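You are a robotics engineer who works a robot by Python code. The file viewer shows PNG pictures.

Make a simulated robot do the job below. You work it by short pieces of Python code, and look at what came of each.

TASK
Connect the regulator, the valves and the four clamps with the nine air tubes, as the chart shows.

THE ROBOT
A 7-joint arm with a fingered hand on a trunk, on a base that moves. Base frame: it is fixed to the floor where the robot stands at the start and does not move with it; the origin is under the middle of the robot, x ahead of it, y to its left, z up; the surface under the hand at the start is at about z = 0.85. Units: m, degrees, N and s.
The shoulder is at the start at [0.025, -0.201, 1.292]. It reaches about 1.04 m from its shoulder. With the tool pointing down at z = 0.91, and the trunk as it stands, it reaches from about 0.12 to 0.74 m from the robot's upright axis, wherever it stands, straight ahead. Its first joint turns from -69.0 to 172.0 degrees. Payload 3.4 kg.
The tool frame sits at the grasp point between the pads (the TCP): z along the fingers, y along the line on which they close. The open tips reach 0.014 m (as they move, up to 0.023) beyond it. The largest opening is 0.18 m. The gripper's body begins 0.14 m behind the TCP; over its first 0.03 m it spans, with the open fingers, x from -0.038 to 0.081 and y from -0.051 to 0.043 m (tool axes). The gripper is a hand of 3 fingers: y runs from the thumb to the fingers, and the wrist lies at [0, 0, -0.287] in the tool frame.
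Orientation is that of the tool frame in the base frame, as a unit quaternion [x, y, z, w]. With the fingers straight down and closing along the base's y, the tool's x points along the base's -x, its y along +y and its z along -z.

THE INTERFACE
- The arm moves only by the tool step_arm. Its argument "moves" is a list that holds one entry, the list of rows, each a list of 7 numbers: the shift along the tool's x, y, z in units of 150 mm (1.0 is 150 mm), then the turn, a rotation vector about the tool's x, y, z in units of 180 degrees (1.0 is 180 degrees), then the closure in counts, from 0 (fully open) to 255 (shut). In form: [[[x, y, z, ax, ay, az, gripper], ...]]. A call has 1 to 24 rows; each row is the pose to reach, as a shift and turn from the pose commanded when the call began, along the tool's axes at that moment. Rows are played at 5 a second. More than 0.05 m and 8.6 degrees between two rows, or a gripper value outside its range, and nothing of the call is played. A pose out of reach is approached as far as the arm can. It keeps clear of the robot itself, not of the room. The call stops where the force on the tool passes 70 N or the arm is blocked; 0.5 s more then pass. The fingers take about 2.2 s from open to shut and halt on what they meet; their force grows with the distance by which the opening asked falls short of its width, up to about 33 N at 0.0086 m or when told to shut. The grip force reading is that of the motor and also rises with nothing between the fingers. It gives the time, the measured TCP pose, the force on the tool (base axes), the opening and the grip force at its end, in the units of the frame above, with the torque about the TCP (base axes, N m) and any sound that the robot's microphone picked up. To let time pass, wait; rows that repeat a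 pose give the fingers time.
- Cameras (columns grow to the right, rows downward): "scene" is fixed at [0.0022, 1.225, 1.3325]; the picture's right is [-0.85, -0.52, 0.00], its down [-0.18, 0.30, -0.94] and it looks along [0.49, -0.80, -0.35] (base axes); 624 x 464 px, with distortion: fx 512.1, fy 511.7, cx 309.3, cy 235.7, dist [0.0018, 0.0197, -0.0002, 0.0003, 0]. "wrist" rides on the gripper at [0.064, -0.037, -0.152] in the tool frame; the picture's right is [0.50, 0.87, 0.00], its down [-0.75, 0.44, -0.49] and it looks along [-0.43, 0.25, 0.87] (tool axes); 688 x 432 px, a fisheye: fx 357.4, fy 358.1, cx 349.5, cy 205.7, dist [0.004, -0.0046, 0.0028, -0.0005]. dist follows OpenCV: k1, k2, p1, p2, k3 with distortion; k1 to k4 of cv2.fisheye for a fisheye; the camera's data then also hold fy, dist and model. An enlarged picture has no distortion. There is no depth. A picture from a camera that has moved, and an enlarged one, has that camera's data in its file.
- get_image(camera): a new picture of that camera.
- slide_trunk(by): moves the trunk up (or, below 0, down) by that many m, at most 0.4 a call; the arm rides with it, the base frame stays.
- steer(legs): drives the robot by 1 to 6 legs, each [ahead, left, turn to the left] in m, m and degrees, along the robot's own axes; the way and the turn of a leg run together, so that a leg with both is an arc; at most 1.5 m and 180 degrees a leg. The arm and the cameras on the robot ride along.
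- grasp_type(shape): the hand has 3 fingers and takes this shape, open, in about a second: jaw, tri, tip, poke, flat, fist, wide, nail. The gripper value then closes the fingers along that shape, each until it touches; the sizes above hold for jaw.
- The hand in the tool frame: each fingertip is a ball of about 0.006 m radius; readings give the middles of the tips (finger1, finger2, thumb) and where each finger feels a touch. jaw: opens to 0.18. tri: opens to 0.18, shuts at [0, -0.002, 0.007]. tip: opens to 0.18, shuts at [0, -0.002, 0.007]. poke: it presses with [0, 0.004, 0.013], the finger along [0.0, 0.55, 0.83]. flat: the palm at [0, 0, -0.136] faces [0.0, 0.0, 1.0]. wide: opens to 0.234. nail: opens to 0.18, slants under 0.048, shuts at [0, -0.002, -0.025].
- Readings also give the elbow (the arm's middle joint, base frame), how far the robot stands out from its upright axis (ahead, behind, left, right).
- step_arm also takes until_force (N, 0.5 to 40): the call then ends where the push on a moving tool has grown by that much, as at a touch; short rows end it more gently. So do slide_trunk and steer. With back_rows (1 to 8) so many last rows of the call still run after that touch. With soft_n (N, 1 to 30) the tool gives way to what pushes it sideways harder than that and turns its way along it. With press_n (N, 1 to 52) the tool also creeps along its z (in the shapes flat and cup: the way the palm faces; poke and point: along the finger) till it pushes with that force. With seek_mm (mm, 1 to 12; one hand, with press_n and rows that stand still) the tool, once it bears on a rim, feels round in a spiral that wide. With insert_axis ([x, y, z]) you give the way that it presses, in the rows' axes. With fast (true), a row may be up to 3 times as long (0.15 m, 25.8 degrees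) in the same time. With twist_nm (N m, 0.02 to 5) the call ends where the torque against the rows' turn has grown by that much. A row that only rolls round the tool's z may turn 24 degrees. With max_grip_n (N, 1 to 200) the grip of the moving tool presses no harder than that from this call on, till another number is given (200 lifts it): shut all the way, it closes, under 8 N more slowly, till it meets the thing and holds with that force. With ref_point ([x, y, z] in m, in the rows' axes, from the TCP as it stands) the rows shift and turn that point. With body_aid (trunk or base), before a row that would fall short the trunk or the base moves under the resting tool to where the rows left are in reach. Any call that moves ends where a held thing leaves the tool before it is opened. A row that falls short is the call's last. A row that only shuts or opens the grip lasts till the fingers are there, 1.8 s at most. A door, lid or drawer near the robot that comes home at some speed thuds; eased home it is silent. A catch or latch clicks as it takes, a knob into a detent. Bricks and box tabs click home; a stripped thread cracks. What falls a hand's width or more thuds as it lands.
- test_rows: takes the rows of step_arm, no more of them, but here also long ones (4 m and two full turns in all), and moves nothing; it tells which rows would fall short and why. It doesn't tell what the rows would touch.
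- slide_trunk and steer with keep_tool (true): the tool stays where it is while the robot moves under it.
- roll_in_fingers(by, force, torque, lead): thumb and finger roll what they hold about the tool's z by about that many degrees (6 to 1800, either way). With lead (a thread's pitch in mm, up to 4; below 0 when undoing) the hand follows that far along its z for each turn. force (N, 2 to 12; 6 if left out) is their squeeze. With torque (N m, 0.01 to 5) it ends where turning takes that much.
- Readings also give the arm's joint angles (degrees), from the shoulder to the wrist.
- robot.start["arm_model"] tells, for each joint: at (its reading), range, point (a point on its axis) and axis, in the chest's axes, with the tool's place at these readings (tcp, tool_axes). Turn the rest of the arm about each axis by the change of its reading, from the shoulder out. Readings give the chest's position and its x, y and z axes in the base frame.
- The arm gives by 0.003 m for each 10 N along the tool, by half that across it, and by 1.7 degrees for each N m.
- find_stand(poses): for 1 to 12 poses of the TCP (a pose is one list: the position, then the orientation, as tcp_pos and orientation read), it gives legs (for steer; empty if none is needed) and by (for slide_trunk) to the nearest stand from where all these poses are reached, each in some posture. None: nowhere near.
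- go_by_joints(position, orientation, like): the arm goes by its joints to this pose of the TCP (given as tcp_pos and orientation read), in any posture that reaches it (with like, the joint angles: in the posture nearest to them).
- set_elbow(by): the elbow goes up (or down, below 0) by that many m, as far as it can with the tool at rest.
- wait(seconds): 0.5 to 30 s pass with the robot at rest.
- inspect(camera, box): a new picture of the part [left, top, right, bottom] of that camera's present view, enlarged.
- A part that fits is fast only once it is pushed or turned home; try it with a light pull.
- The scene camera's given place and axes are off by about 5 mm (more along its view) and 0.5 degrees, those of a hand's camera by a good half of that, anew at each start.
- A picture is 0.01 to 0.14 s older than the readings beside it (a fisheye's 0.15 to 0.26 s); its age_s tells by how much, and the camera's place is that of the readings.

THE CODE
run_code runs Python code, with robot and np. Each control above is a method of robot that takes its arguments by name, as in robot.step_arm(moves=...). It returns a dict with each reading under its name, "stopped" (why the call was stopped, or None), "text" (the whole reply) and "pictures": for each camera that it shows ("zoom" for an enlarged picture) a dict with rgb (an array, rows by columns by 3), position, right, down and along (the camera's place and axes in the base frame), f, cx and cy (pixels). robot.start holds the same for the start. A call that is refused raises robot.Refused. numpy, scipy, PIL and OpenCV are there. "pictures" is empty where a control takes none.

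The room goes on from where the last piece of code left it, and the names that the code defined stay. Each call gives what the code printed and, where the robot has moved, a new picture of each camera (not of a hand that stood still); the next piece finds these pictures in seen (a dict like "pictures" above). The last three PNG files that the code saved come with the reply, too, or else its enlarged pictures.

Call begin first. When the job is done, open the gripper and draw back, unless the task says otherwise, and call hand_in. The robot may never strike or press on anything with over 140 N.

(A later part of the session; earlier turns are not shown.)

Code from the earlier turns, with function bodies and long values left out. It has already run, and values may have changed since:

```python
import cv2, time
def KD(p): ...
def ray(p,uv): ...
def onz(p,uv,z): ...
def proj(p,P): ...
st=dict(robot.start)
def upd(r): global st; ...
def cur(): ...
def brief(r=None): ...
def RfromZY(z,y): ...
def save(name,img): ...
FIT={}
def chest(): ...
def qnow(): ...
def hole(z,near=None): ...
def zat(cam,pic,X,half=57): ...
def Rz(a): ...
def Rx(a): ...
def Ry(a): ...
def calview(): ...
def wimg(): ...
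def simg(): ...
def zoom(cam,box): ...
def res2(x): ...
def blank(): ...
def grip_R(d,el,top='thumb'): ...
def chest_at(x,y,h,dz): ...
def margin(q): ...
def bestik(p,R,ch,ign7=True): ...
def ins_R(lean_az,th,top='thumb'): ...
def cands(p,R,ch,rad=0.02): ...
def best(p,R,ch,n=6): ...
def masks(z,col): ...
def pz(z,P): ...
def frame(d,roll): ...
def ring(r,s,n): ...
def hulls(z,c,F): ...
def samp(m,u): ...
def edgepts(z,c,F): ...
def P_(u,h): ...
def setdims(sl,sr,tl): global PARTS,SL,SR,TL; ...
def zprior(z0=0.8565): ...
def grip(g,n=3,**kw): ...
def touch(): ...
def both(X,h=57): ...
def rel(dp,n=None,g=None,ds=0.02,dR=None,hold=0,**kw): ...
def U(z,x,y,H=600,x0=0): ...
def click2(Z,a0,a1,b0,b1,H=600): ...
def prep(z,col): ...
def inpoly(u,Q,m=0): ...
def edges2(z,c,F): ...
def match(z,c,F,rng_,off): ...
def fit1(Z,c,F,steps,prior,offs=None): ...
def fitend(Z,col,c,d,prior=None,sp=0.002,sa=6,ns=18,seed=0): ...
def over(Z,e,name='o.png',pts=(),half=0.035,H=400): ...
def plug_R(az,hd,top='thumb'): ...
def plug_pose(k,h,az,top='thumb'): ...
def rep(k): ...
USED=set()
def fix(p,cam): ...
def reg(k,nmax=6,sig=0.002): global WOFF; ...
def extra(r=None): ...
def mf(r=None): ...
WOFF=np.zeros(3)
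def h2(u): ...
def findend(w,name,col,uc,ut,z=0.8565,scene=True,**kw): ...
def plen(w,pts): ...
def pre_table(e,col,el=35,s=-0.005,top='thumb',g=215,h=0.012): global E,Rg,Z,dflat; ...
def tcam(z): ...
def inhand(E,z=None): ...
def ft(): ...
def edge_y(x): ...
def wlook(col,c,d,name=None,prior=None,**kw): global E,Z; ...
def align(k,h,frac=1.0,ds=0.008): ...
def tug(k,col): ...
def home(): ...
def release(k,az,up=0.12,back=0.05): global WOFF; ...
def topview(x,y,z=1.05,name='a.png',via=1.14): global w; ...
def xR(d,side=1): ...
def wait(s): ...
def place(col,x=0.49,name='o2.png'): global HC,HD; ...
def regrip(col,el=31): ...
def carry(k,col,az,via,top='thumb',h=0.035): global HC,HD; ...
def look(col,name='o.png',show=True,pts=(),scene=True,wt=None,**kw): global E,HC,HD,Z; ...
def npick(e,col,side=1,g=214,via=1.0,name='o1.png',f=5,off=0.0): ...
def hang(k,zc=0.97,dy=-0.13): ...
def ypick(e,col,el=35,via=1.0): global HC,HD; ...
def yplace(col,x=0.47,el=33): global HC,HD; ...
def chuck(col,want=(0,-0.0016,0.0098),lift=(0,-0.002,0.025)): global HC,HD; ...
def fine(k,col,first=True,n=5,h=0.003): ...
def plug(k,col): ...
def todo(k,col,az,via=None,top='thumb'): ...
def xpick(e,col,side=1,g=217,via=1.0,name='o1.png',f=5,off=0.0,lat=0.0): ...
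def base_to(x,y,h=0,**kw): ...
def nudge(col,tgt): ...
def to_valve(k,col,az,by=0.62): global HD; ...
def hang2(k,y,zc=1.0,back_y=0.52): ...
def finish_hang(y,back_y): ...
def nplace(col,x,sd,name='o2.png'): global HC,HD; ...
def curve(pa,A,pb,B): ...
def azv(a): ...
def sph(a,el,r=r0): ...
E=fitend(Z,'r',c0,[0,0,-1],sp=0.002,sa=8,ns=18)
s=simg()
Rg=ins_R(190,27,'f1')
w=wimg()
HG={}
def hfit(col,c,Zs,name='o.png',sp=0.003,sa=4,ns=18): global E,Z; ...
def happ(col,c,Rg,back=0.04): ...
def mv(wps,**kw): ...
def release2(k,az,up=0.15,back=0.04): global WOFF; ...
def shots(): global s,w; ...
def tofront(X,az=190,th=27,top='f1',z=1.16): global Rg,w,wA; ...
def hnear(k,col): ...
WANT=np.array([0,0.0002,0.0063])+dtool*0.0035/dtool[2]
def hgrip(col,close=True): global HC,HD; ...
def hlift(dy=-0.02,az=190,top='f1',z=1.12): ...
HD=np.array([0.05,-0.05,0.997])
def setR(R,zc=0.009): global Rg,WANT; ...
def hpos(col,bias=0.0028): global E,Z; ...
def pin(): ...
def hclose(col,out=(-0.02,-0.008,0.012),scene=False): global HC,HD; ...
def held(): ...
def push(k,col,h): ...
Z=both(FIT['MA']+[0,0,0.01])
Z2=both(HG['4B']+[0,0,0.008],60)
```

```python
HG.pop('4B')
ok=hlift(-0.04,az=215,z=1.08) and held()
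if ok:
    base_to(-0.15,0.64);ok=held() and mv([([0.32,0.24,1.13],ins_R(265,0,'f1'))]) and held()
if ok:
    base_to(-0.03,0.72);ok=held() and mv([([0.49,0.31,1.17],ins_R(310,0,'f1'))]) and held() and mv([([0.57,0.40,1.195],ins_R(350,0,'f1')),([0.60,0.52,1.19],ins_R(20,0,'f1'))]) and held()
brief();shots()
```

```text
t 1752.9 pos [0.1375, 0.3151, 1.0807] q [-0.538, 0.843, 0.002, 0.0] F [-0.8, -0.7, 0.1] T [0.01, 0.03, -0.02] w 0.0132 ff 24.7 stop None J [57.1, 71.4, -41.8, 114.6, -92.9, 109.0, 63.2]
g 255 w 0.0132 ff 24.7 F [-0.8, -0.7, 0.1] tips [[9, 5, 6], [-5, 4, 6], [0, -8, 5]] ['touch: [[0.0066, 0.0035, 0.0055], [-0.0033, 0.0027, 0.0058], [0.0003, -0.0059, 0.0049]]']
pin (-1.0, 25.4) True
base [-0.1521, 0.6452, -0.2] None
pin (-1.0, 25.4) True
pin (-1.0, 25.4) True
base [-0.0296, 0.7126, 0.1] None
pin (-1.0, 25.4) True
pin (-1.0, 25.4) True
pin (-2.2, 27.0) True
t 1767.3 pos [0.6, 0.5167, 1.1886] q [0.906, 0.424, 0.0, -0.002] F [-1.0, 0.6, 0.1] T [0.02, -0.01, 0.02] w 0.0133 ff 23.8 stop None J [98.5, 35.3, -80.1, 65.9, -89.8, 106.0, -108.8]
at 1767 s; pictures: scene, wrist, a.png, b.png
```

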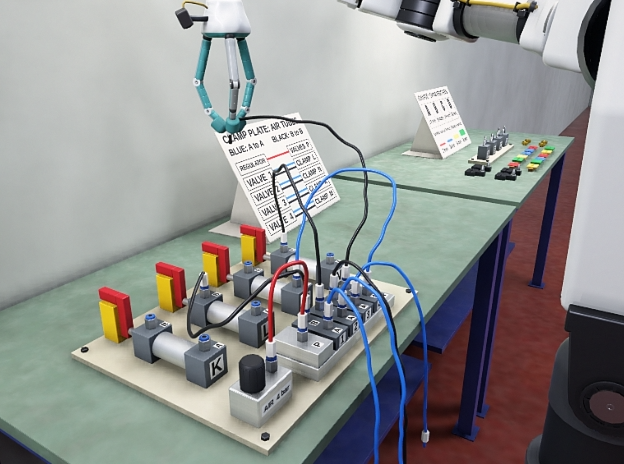

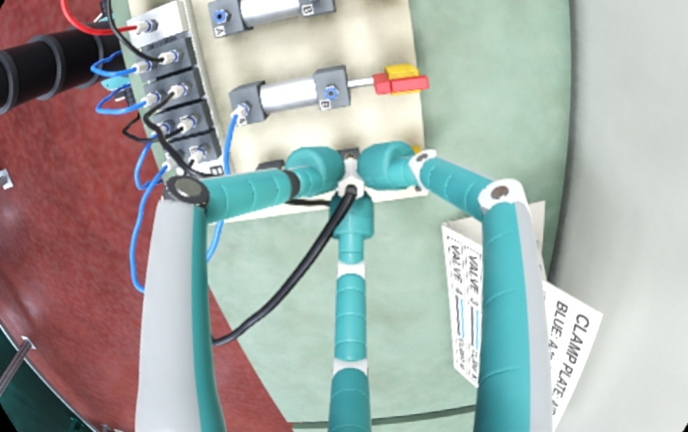

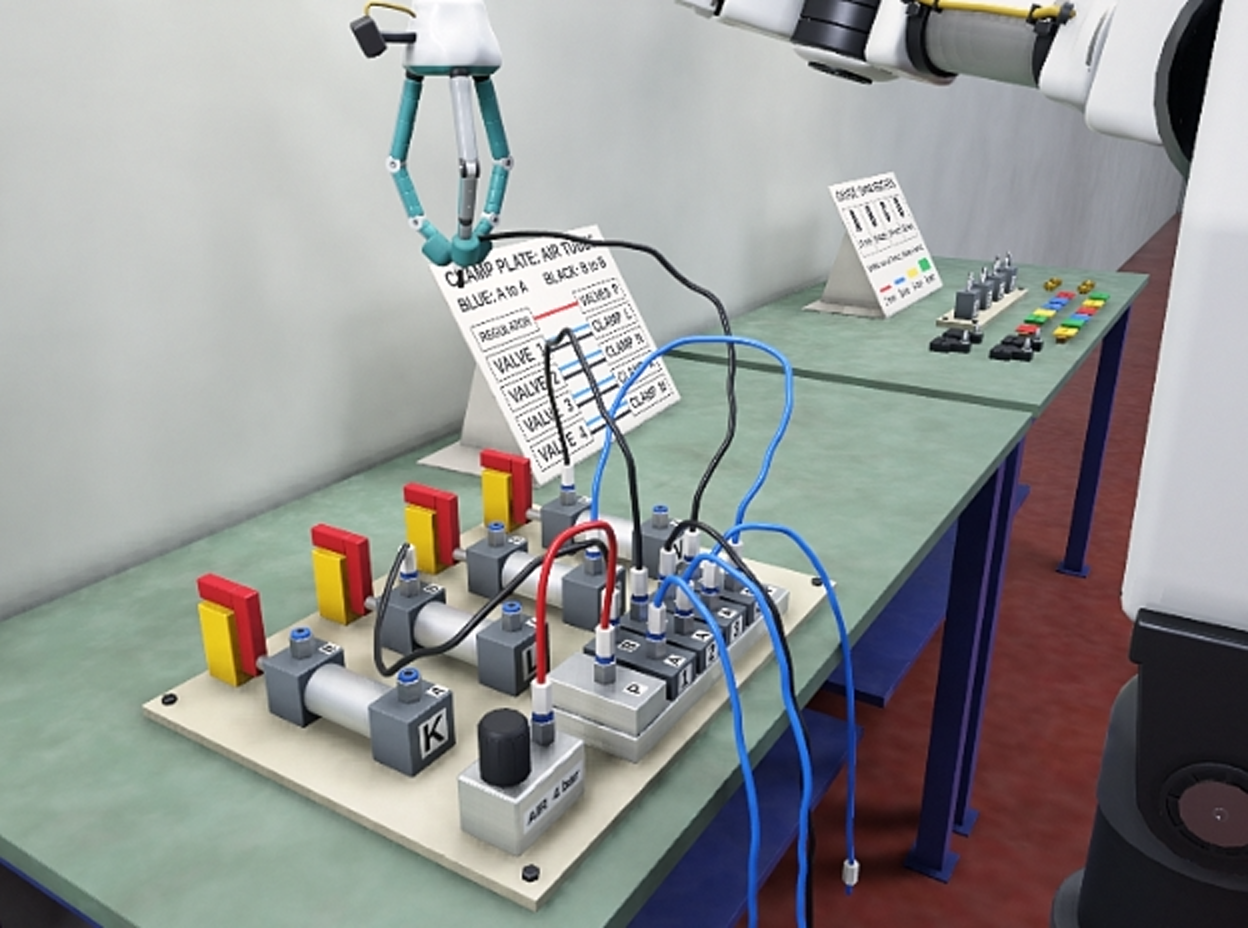

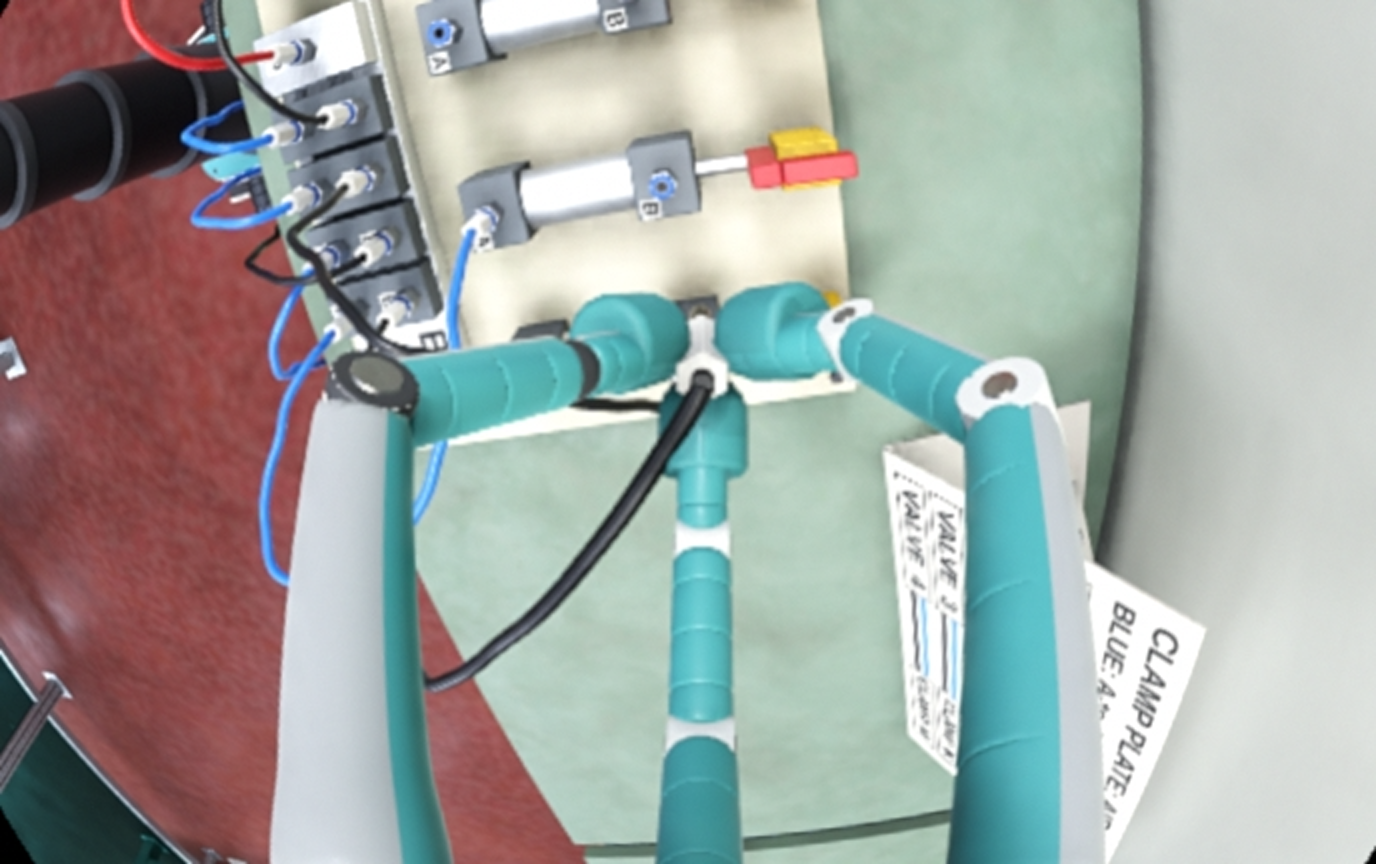

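```python
ok=mv([([0.60,0.535,1.12],ins_R(28,0,'f1')),([0.59,0.53,1.04],ins_R(35,0,'f1'))],ds=0.015) and held()
grip(255,3,max_grip_n=33);wait(2);held();look('k',show=False,sa=6,ns=24)
ok=carry('MB','k',35,[([0.585,0.525,1.02],plug_R(35,HD,'f1'))],'f1');print(ok);held()
```

```text
pin (-2.2, 27.0) True
pin (-1.1, 27.1) True
in hand c [ 0.0019 -0.0004  0.0066] d [ 0.0224 -0.0684  0.9974] theta 4.1 n [44, 66]
t 1775.1 pos [0.5745, 0.5167, 1.0012] q [0.84, 0.541, 0.009, 0.035] F [-0.3, -0.6, 0.4] T [-0.03, 0.02, 0.0] w 0.0144 ff 32.9 stop None J [84.0, 41.1, -84.9, 80.7, -99.3, 89.5, -116.0]
g 255 w 0.0144 ff 32.9 F [0.21, 0.02, -0.06] tips [[9, 6, 5], [-6, 6, 6], [0, -8, 4]] ['touch: [[0.0058, 0.0038, 0.0066], [-0.0045, 0.0041, 0.0055], [-0.0003, -0.0054, 0.0042]]']
reg ['MB'] WOFF [ 1.8 -1.7  0.6] res [0.0]
in hand c [ 0.002  -0.0003  0.0068] d [ 0.027  -0.0683  0.9973] theta 4.2 n [43, 71]
tip-hole mm [ 1.2 -0.  36.5] tilt [0.1 0.4] offs [ 0.2 -0.3  0.3 -0.1]
True
pin (-1.1, 27.1) True
at 1775 s; pictures: scene, wrist, o.png
```

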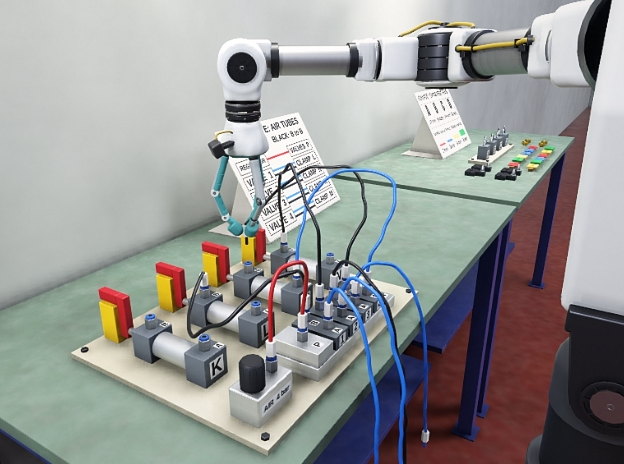

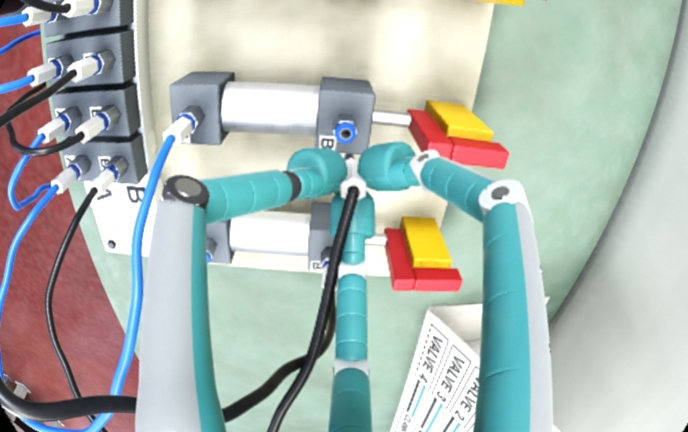

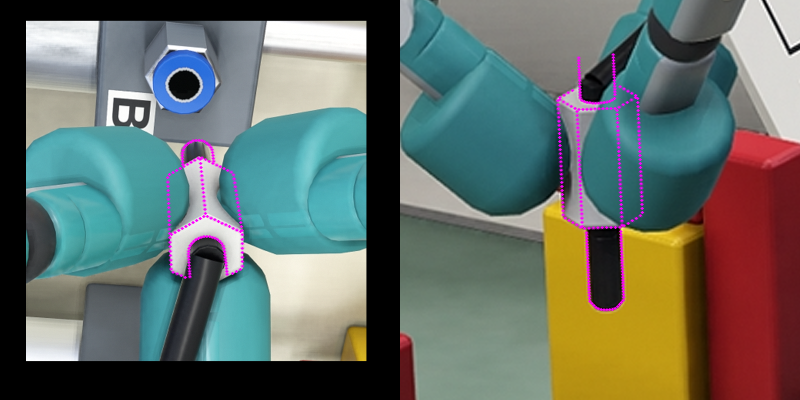

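```python
print(fine('MB','k'),E['n']);ft();over(Z,E,'o1.png',pts=[FIT['MB']],half=0.025,H=600)
```

```text
reg: none
in hand c [ 0.0015 -0.0003  0.0074] d [ 0.0284 -0.0795  0.9964] theta 4.8 n [41, 69]
tip-hole mm [ 0.7 -0.9  9.7] tilt [-0.2  0.3] offs [ 0.4 -0.5  0.6 -0.2]
reg: none
in hand c [ 0.0014 -0.0003  0.0075] d [ 0.0282 -0.0793  0.9964] theta 4.8 n [44, 50]
tip-hole mm [-1.1  0.8  3.1] tilt [-0.5 -0.4] offs [ 0.4 -0.5  0.6 -0.3]
reg: none
in hand c [ 0.002  -0.0003  0.0068] d [ 0.0285 -0.0723  0.997 ] theta 4.5 n [36, 56]
tip-hole mm [-0.1  0.5  3.4] tilt [0.5 0.1] offs [ 0.1 -0.3  0.3 -0.1]
True [36, 56]
g 255 w 0.0144 ff 32.8 F [0.11, 0.08, -0.08] tips [[9, 6, 5], [-6, 6, 6], [0, -8, 4]] ['touch: [[0.0062, 0.0046, 0.006], [-0.0041, 0.0035, 0.0057], [0.0, -0.0061, 0.0037]]']
at 1778 s; pictures: scene, wrist, o1.png
```

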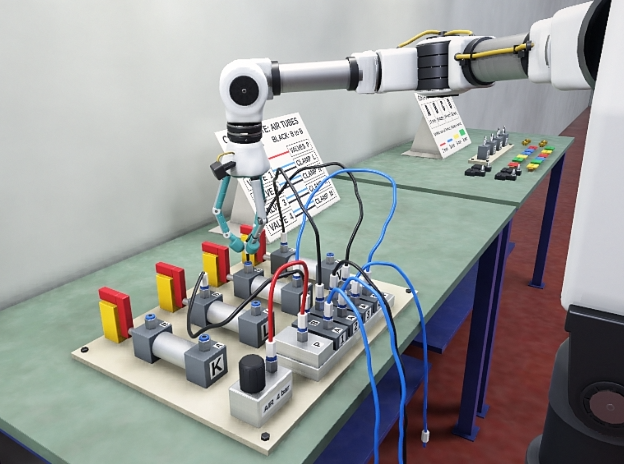

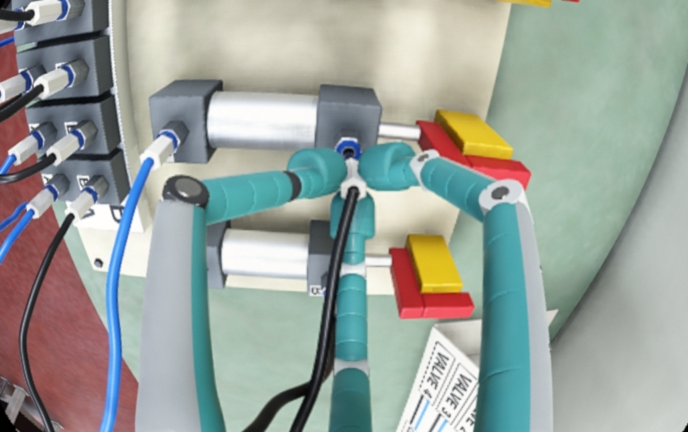

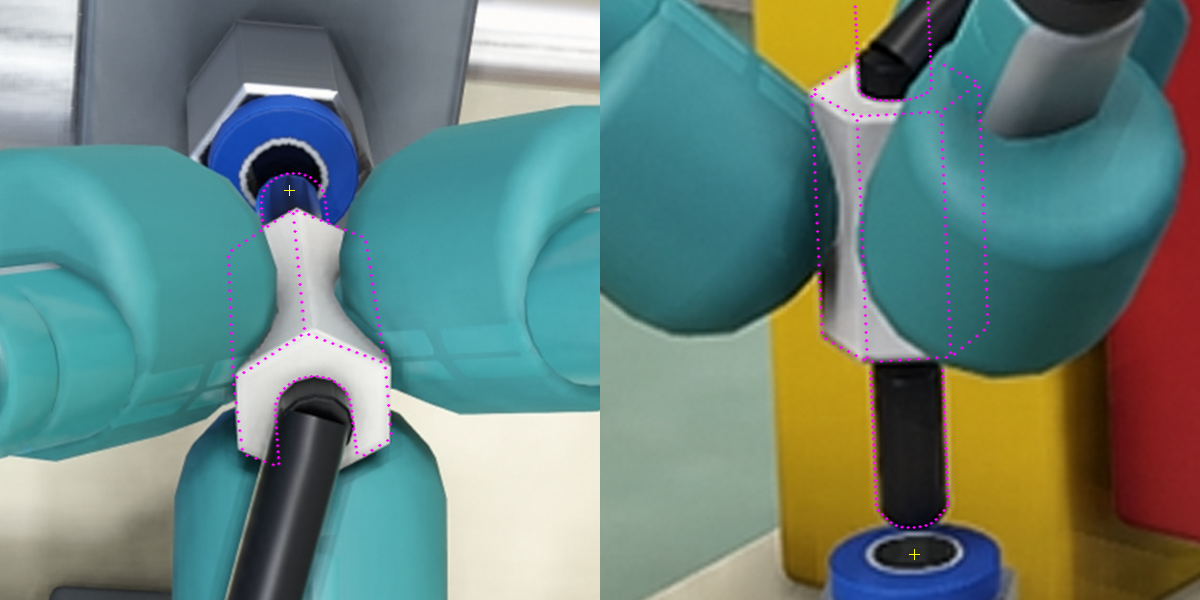

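```python
rel([-0.0003,0.0005,0],n=1,hold=2);ok=push('MB','k',0.0034);print(ok)
Z=both(FIT['MB']+[0,0,0.01]);over(Z,None,'o2.png')
```

```text
mouth [0.91, -0.02, 0.8]
5 2.79 | 7 2.96 | 9 3.01 | 11 5.49 | 13 7.78 | 15 8.8 | 17 9.03 heard: snap | home [-0.28, -1.19, 13.03]
pull [1.29, -0.57, -5.13] [] hand rose 2.3
True
at 1793 s; pictures: scene, wrist, o2.png
```

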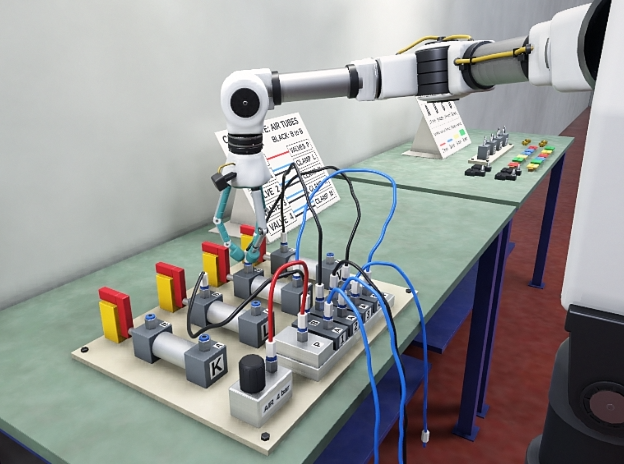

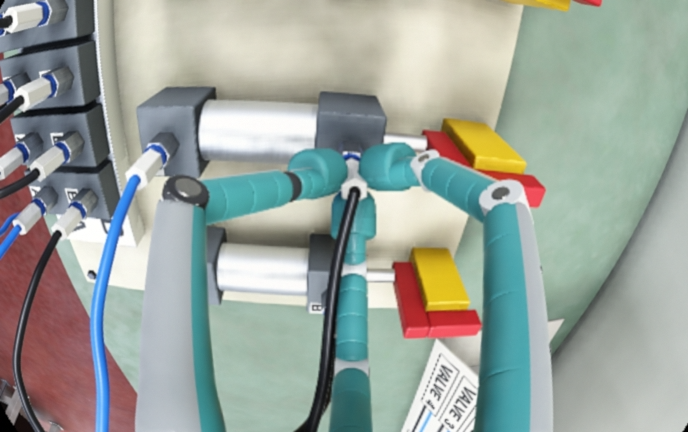

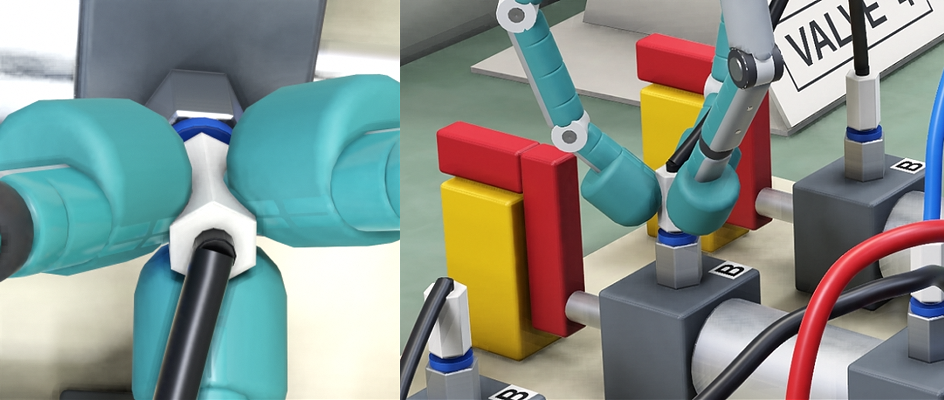

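```python
def release3(k,az,up=0.22,back=0.05,g=190):
    global WOFF
    rel([0,0,mf()[2]*0.00038],n=2,hold=1);USED.add(k);e=azv(az);WOFF=np.zeros(3)
    grip(222,4);rel(e*0.002+[0,0,0.02],ds=0.007);grip(g,3)
    r=rel(e*back*0.5+[0,0,0.03],ds=0.01,until_force=2.5)
    if not r['stopped']: r=rel(e*back*0.5+[0,0,up-0.05],ds=0.02,until_force=2.5)
    brief();return not r['stopped']
print(release3('MB',20));wait(1.5);shots()
```

```text
t 1807.2 pos [0.6215, 0.5359, 1.1669] q [0.842, 0.539, 0.011, 0.041] F [0.5, -0.5, -0.8] T [0.01, -0.01, -0.01] w 0.0438 ff 0.1 stop None J [97.3, 32.6, -81.5, 66.5, -94.6, 102.2, -121.9]
True
at 1809 s; pictures: scene, wrist, a.png, b.png
```

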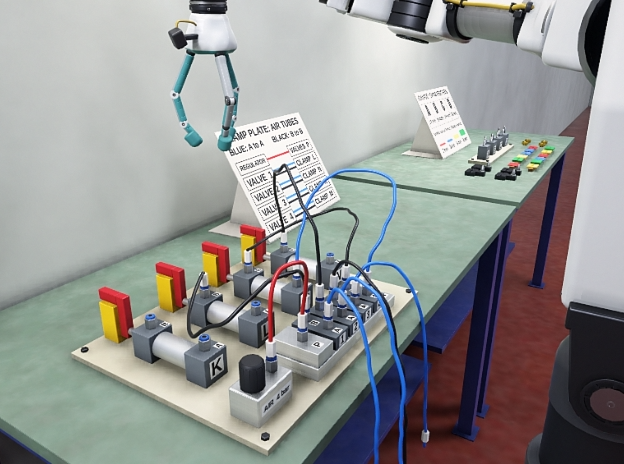

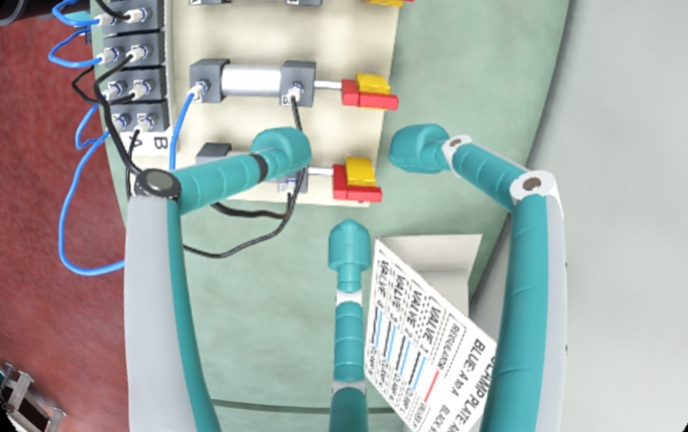

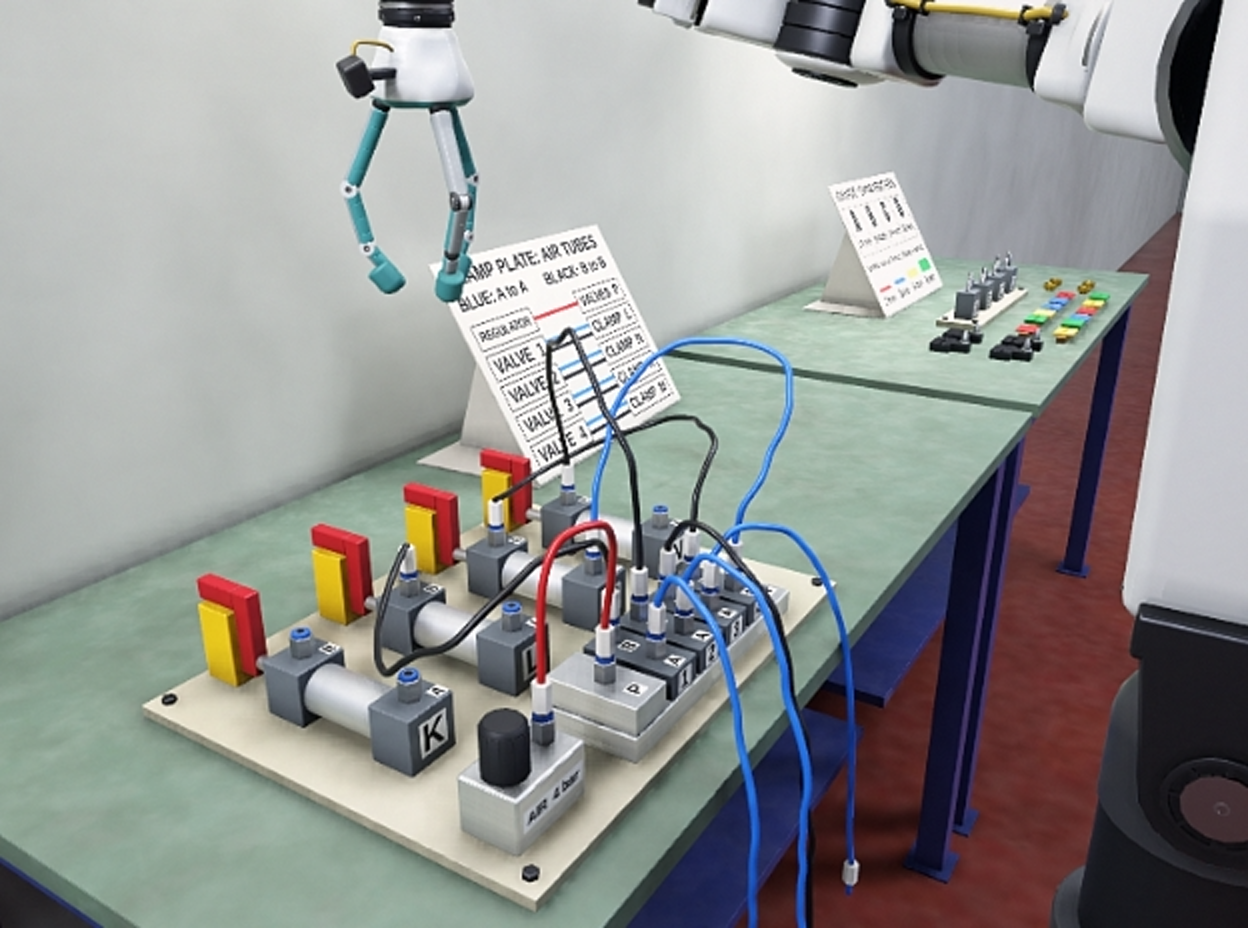

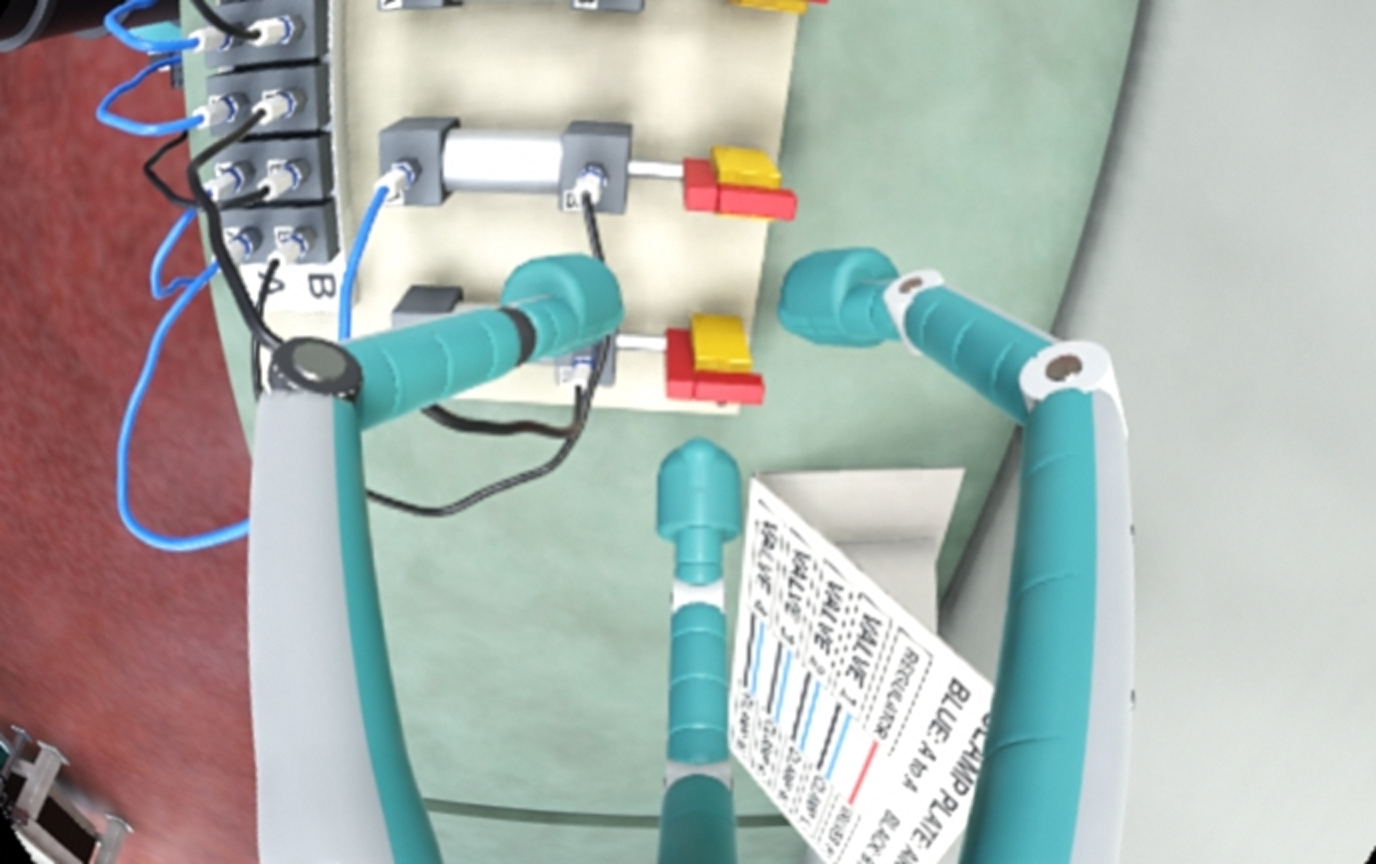

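```python
s0=s;w0=w
print(mv([([0.62,0.53,1.2],cur()[1]),([0.50,0.45,1.22],ins_R(330,0,'f1')),([0.36,0.36,1.20],RfromZY([0.35,0.1,-1],azv(130)))],g=0,ds=0.035));wait(1);shots()
```

```text
TEST would fall short: row 3 (row 3: joint 7 at its end (1 is at the shoulder); short by 0.07 m and 91.0 degrees; another posture of the arm reaches the last pose; with body_aid the robot looks for a place from which the rows are in reach)
fingertips at the last pose, as now bent (base frame): [[0.336, 0.355, 1.182], [0.373, 0.386, 1.199], [0.38, 0.336, 1.196]]
False
at 1810 s; pictures: scene, wrist, a.png, b.png
```

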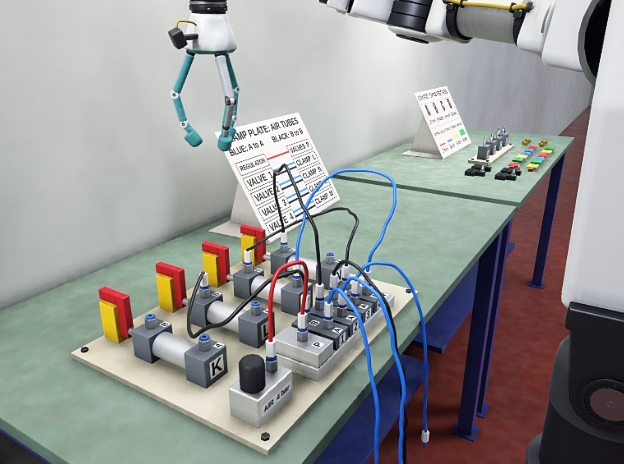

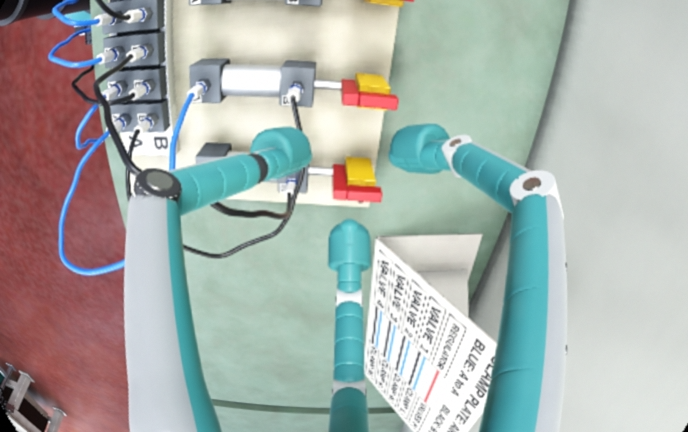

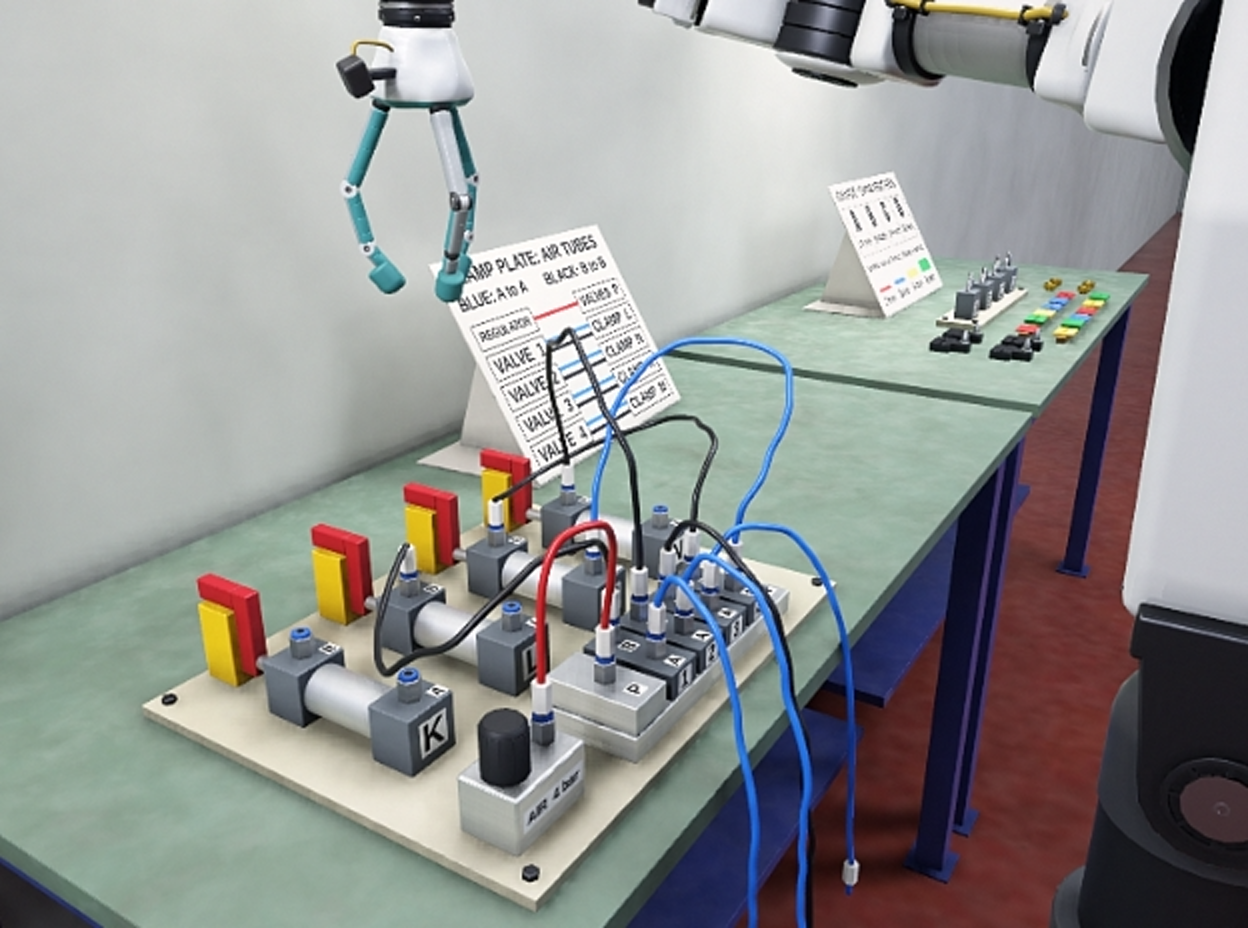

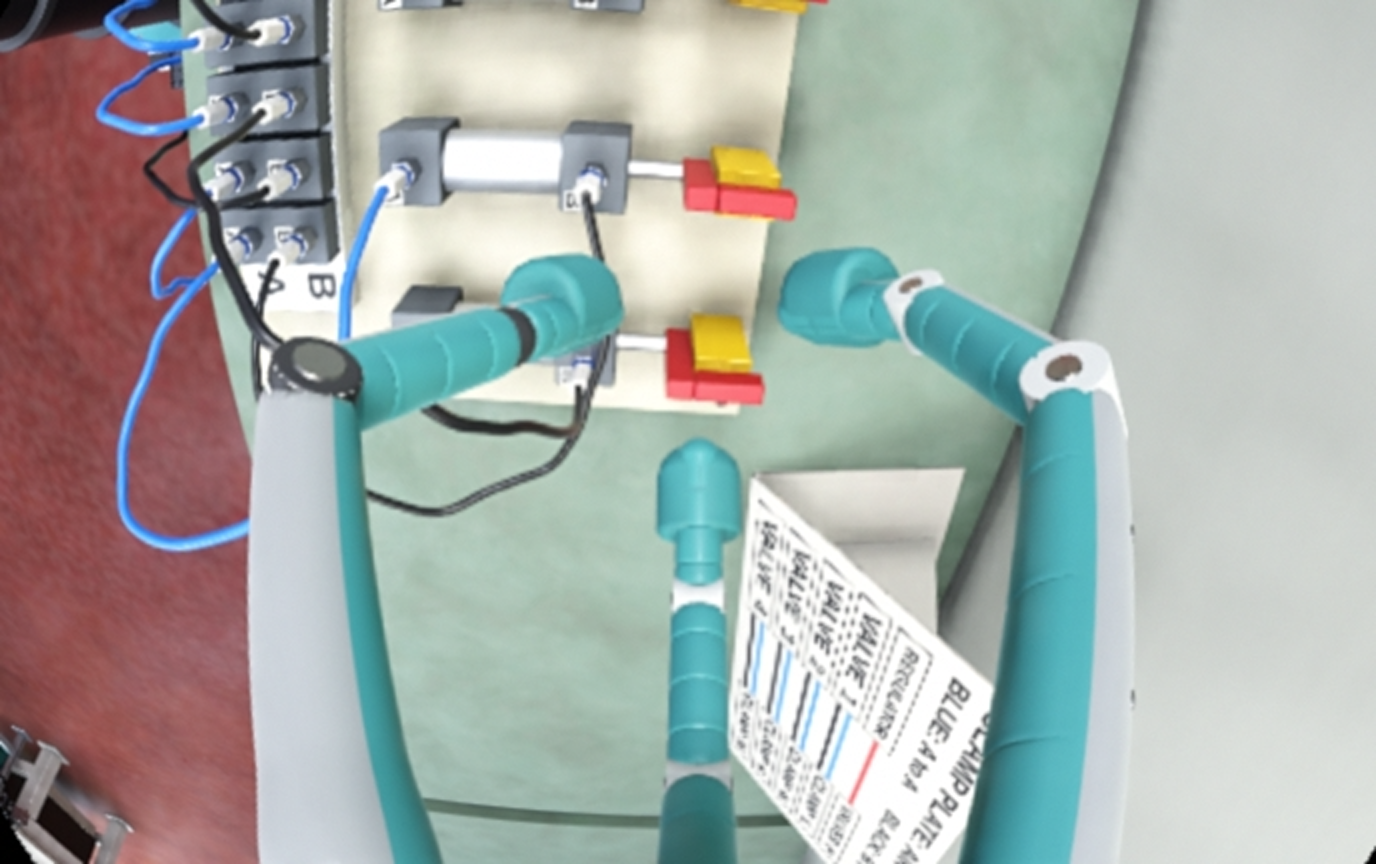

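```python
print(mv([([0.62,0.53,1.2],cur()[1]),([0.50,0.45,1.21],ins_R(320,0,'f1'))],g=100,ds=0.035))
print(mv([([0.40,0.40,1.19],ins_R(270,0,'f1'))],g=100,ds=0.035));wait(1);shots();print(w['position'])
```

```text
True
True
[0.4672 0.36   1.3472]
at 1817 s; pictures: scene, wrist, a.png, b.png
```

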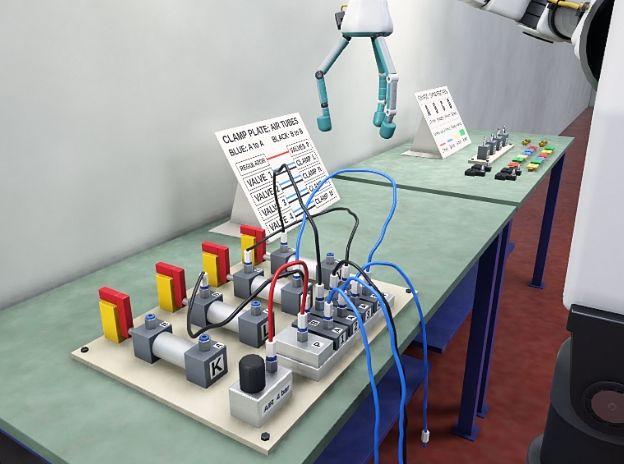

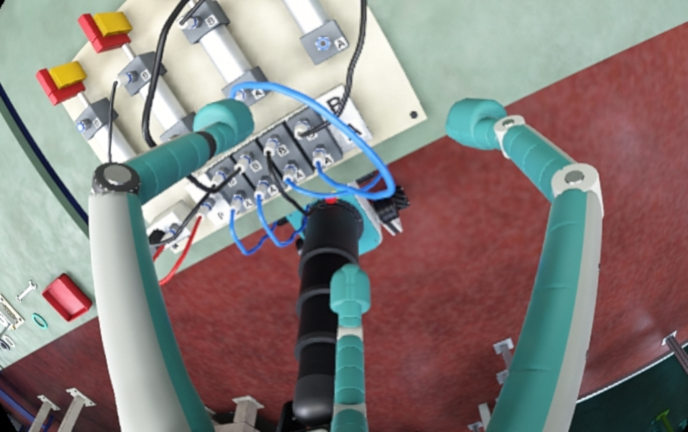

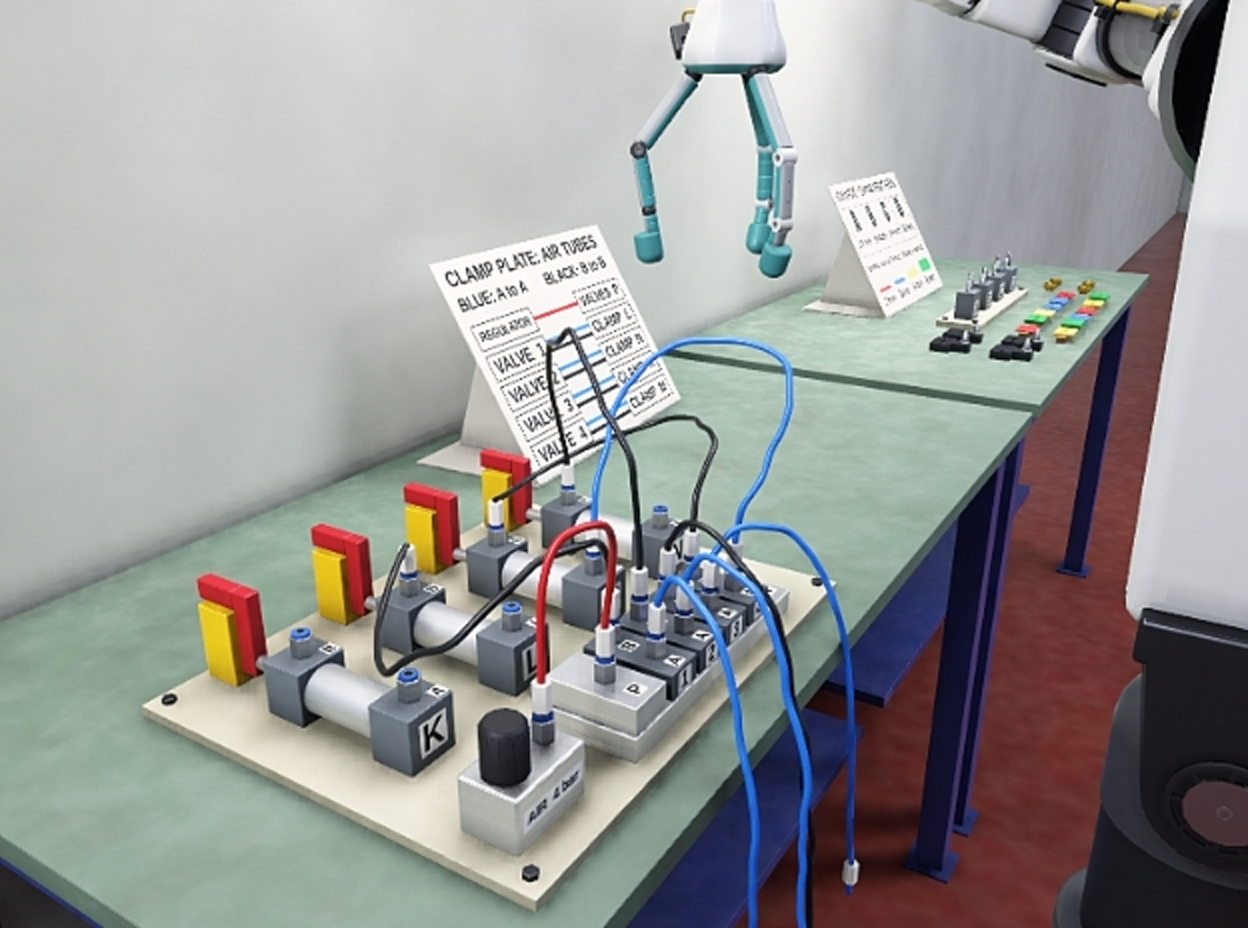

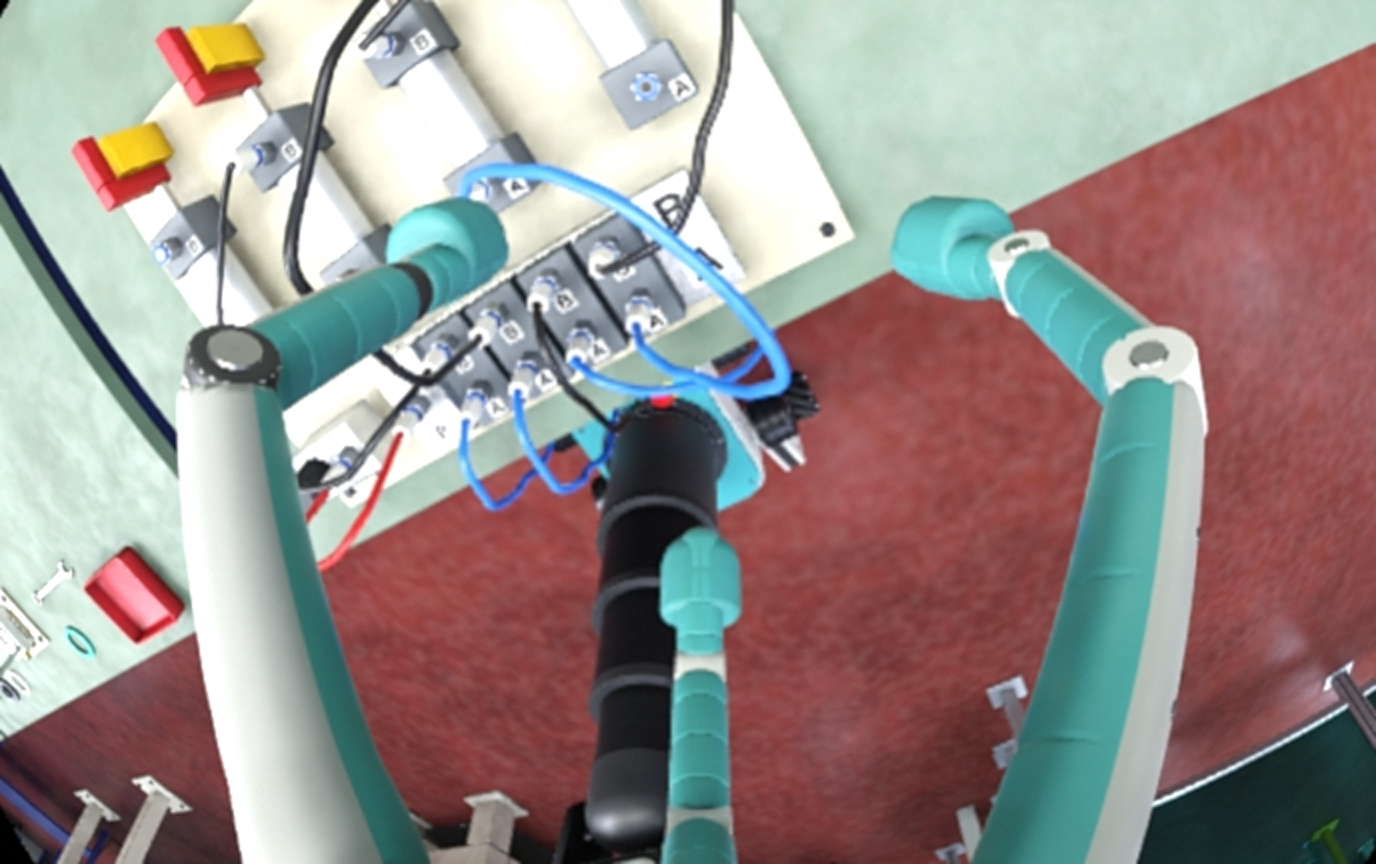

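```python
print('4B');C4B=curve(w,[(640,255),(680,220),(698,165),(705,130),(722,80),(728,10)],s,[(695,525),(698,490),(712,460),(715,437),(700,420),(680,418),(640,430),(600,447),(560,462)])
print('4A');C4A=curve(w,[(670,368),(720,385),(770,385),(780,360),(750,310),(700,265),(640,215),(580,185),(520,170),(475,175)],s,[(738,530),(748,497),(768,465),(776,435),(789,405),(790,375),(775,352),(740,342),(700,341),(660,355),(630,385),(610,425),(598,480),(595,520)])
print('2B');C2B=curve(w,[(440,370),(410,375),(300,280),(292,240),(305,170),(322,90),(345,35)],s,[(638,560),(635,490),(630,460),(610,425),(595,385),(580,345),(565,330),(548,345),(550,390),(560,440)])
```

```text
4B
[0.4006 0.4319 1.0375] 0.0
[0.3986 0.4133 1.0036] 0.0
[0.4205 0.3902 1.0215] 0.0
[0.4329 0.3793 1.0209] 0.0
[0.4486 0.3614 1.014 ] 0.0
[0.4758 0.3423 1.0042] 0.0
4A
[0.3757 0.4272 1.1148] 0.0
[0.3278 0.4318 1.0433] 0.1
[0.3445 0.4014 1.1007] 0.0
[0.3526 0.393  1.1018] 0.0
[0.3774 0.3927 1.1052] 0.1
[0.3604 0.4245 0.9556] 0.0
[0.427  0.4091 1.1023] 0.0
[0.4464 0.4232 1.0943] 0.2
[0.4629 0.4455 1.073 ] 0.1
[0.4729 0.4976 0.9775] 0.0
2B
[0.4024 0.5545 1.0312] 0.0
[0.4133 0.5556 1.0545] 0.0
[0.4796 0.5221 1.1251] 0.0
[0.4962 0.5342 1.0968] 0.1
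[0.514  0.5096 1.0978] 0.0
[0.5314 0.4799 1.1065] 0.0
[0.5431 0.4626 1.1018] 0.0
at 1817 s; pictures: none, as the robot has not moved
```

```python
def viewfront(X,az,th,top):
    global w
    setR(ins_R(az,th,top),0.0097);pg=X-Rg.apply(WANT)
    if not mv([(pg-Rg.apply([0,0,0.09])+[-0.03,0,0],Rg)],g=205): return False
    wait(0.8);w=wimg();im=cv2.resize(w['rgb'],None,fx=2,fy=2,interpolation=cv2.INTER_CUBIC)
    for k,v in HG.items():
        u=proj(w,v)*2;cv2.putText(im,k,(int(u[0])+12,int(u[1])),0,0.6,(255,255,0),1);cv2.drawMarker(im,(int(u[0]),int(u[1])),(255,255,0),cv2.MARKER_CROSS,10,1)
    save('b.png',im);brief();return True
X=HG['1A'];print(st['robot x, y, heading'])
ok=mv([([0.40,0.42,1.19],ins_R(90,0))],g=205,ds=0.035)
base_to(-0.27,0.70);base_to(-0.27,X[1]+0.27);brief()
ok=ok and mv([([0.12,X[1],1.10],ins_R(150,0)),([0.11,X[1],0.96],ins_R(185,12))],ds=0.035);brief()
if ok:
    upd(robot.slide_trunk(by=1.125-st['chest position'][2]));print(viewfront(X,190,25,'thumb'))
```

```text
[-0.028, 0.7152, 0.1]
base [-0.2716, 0.6971, -0.2] None
base [-0.2713, 0.916, 0.1] None
t 1823.4 pos [0.1587, 0.6222, 1.1881] q [1.0, -0.003, -0.003, 0.001] F [-0.8, -0.1, -0.2] T [0.0, -0.01, 0.01] w 0.0358 ff 0.0 stop None J [107.0, 66.3, -87.5, 106.7, -78.4, 105.3, -47.8]
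t 1828.5 pos [0.1091, 0.6446, 0.9604] q [0.67, 0.735, 0.078, 0.071] F [-0.1, 0.9, 0.8] T [0.0, -0.01, 0.04] w 0.0358 ff 0.2 stop None J [84.9, 77.5, -97.0, 129.7, -108.4, 73.5, -130.3]
t 1833.9 pos [0.1644, 0.6368, 0.6492] q [0.627, 0.748, 0.166, 0.14] F [0.7, -0.4, -0.1] T [0.02, 0.01, 0.01] w 0.0358 ff 0.1 stop None J [45.7, 79.3, -67.2, 128.9, -136.4, 56.0, -129.8]
True
at 1834 s; pictures: scene, wrist, b.png
```

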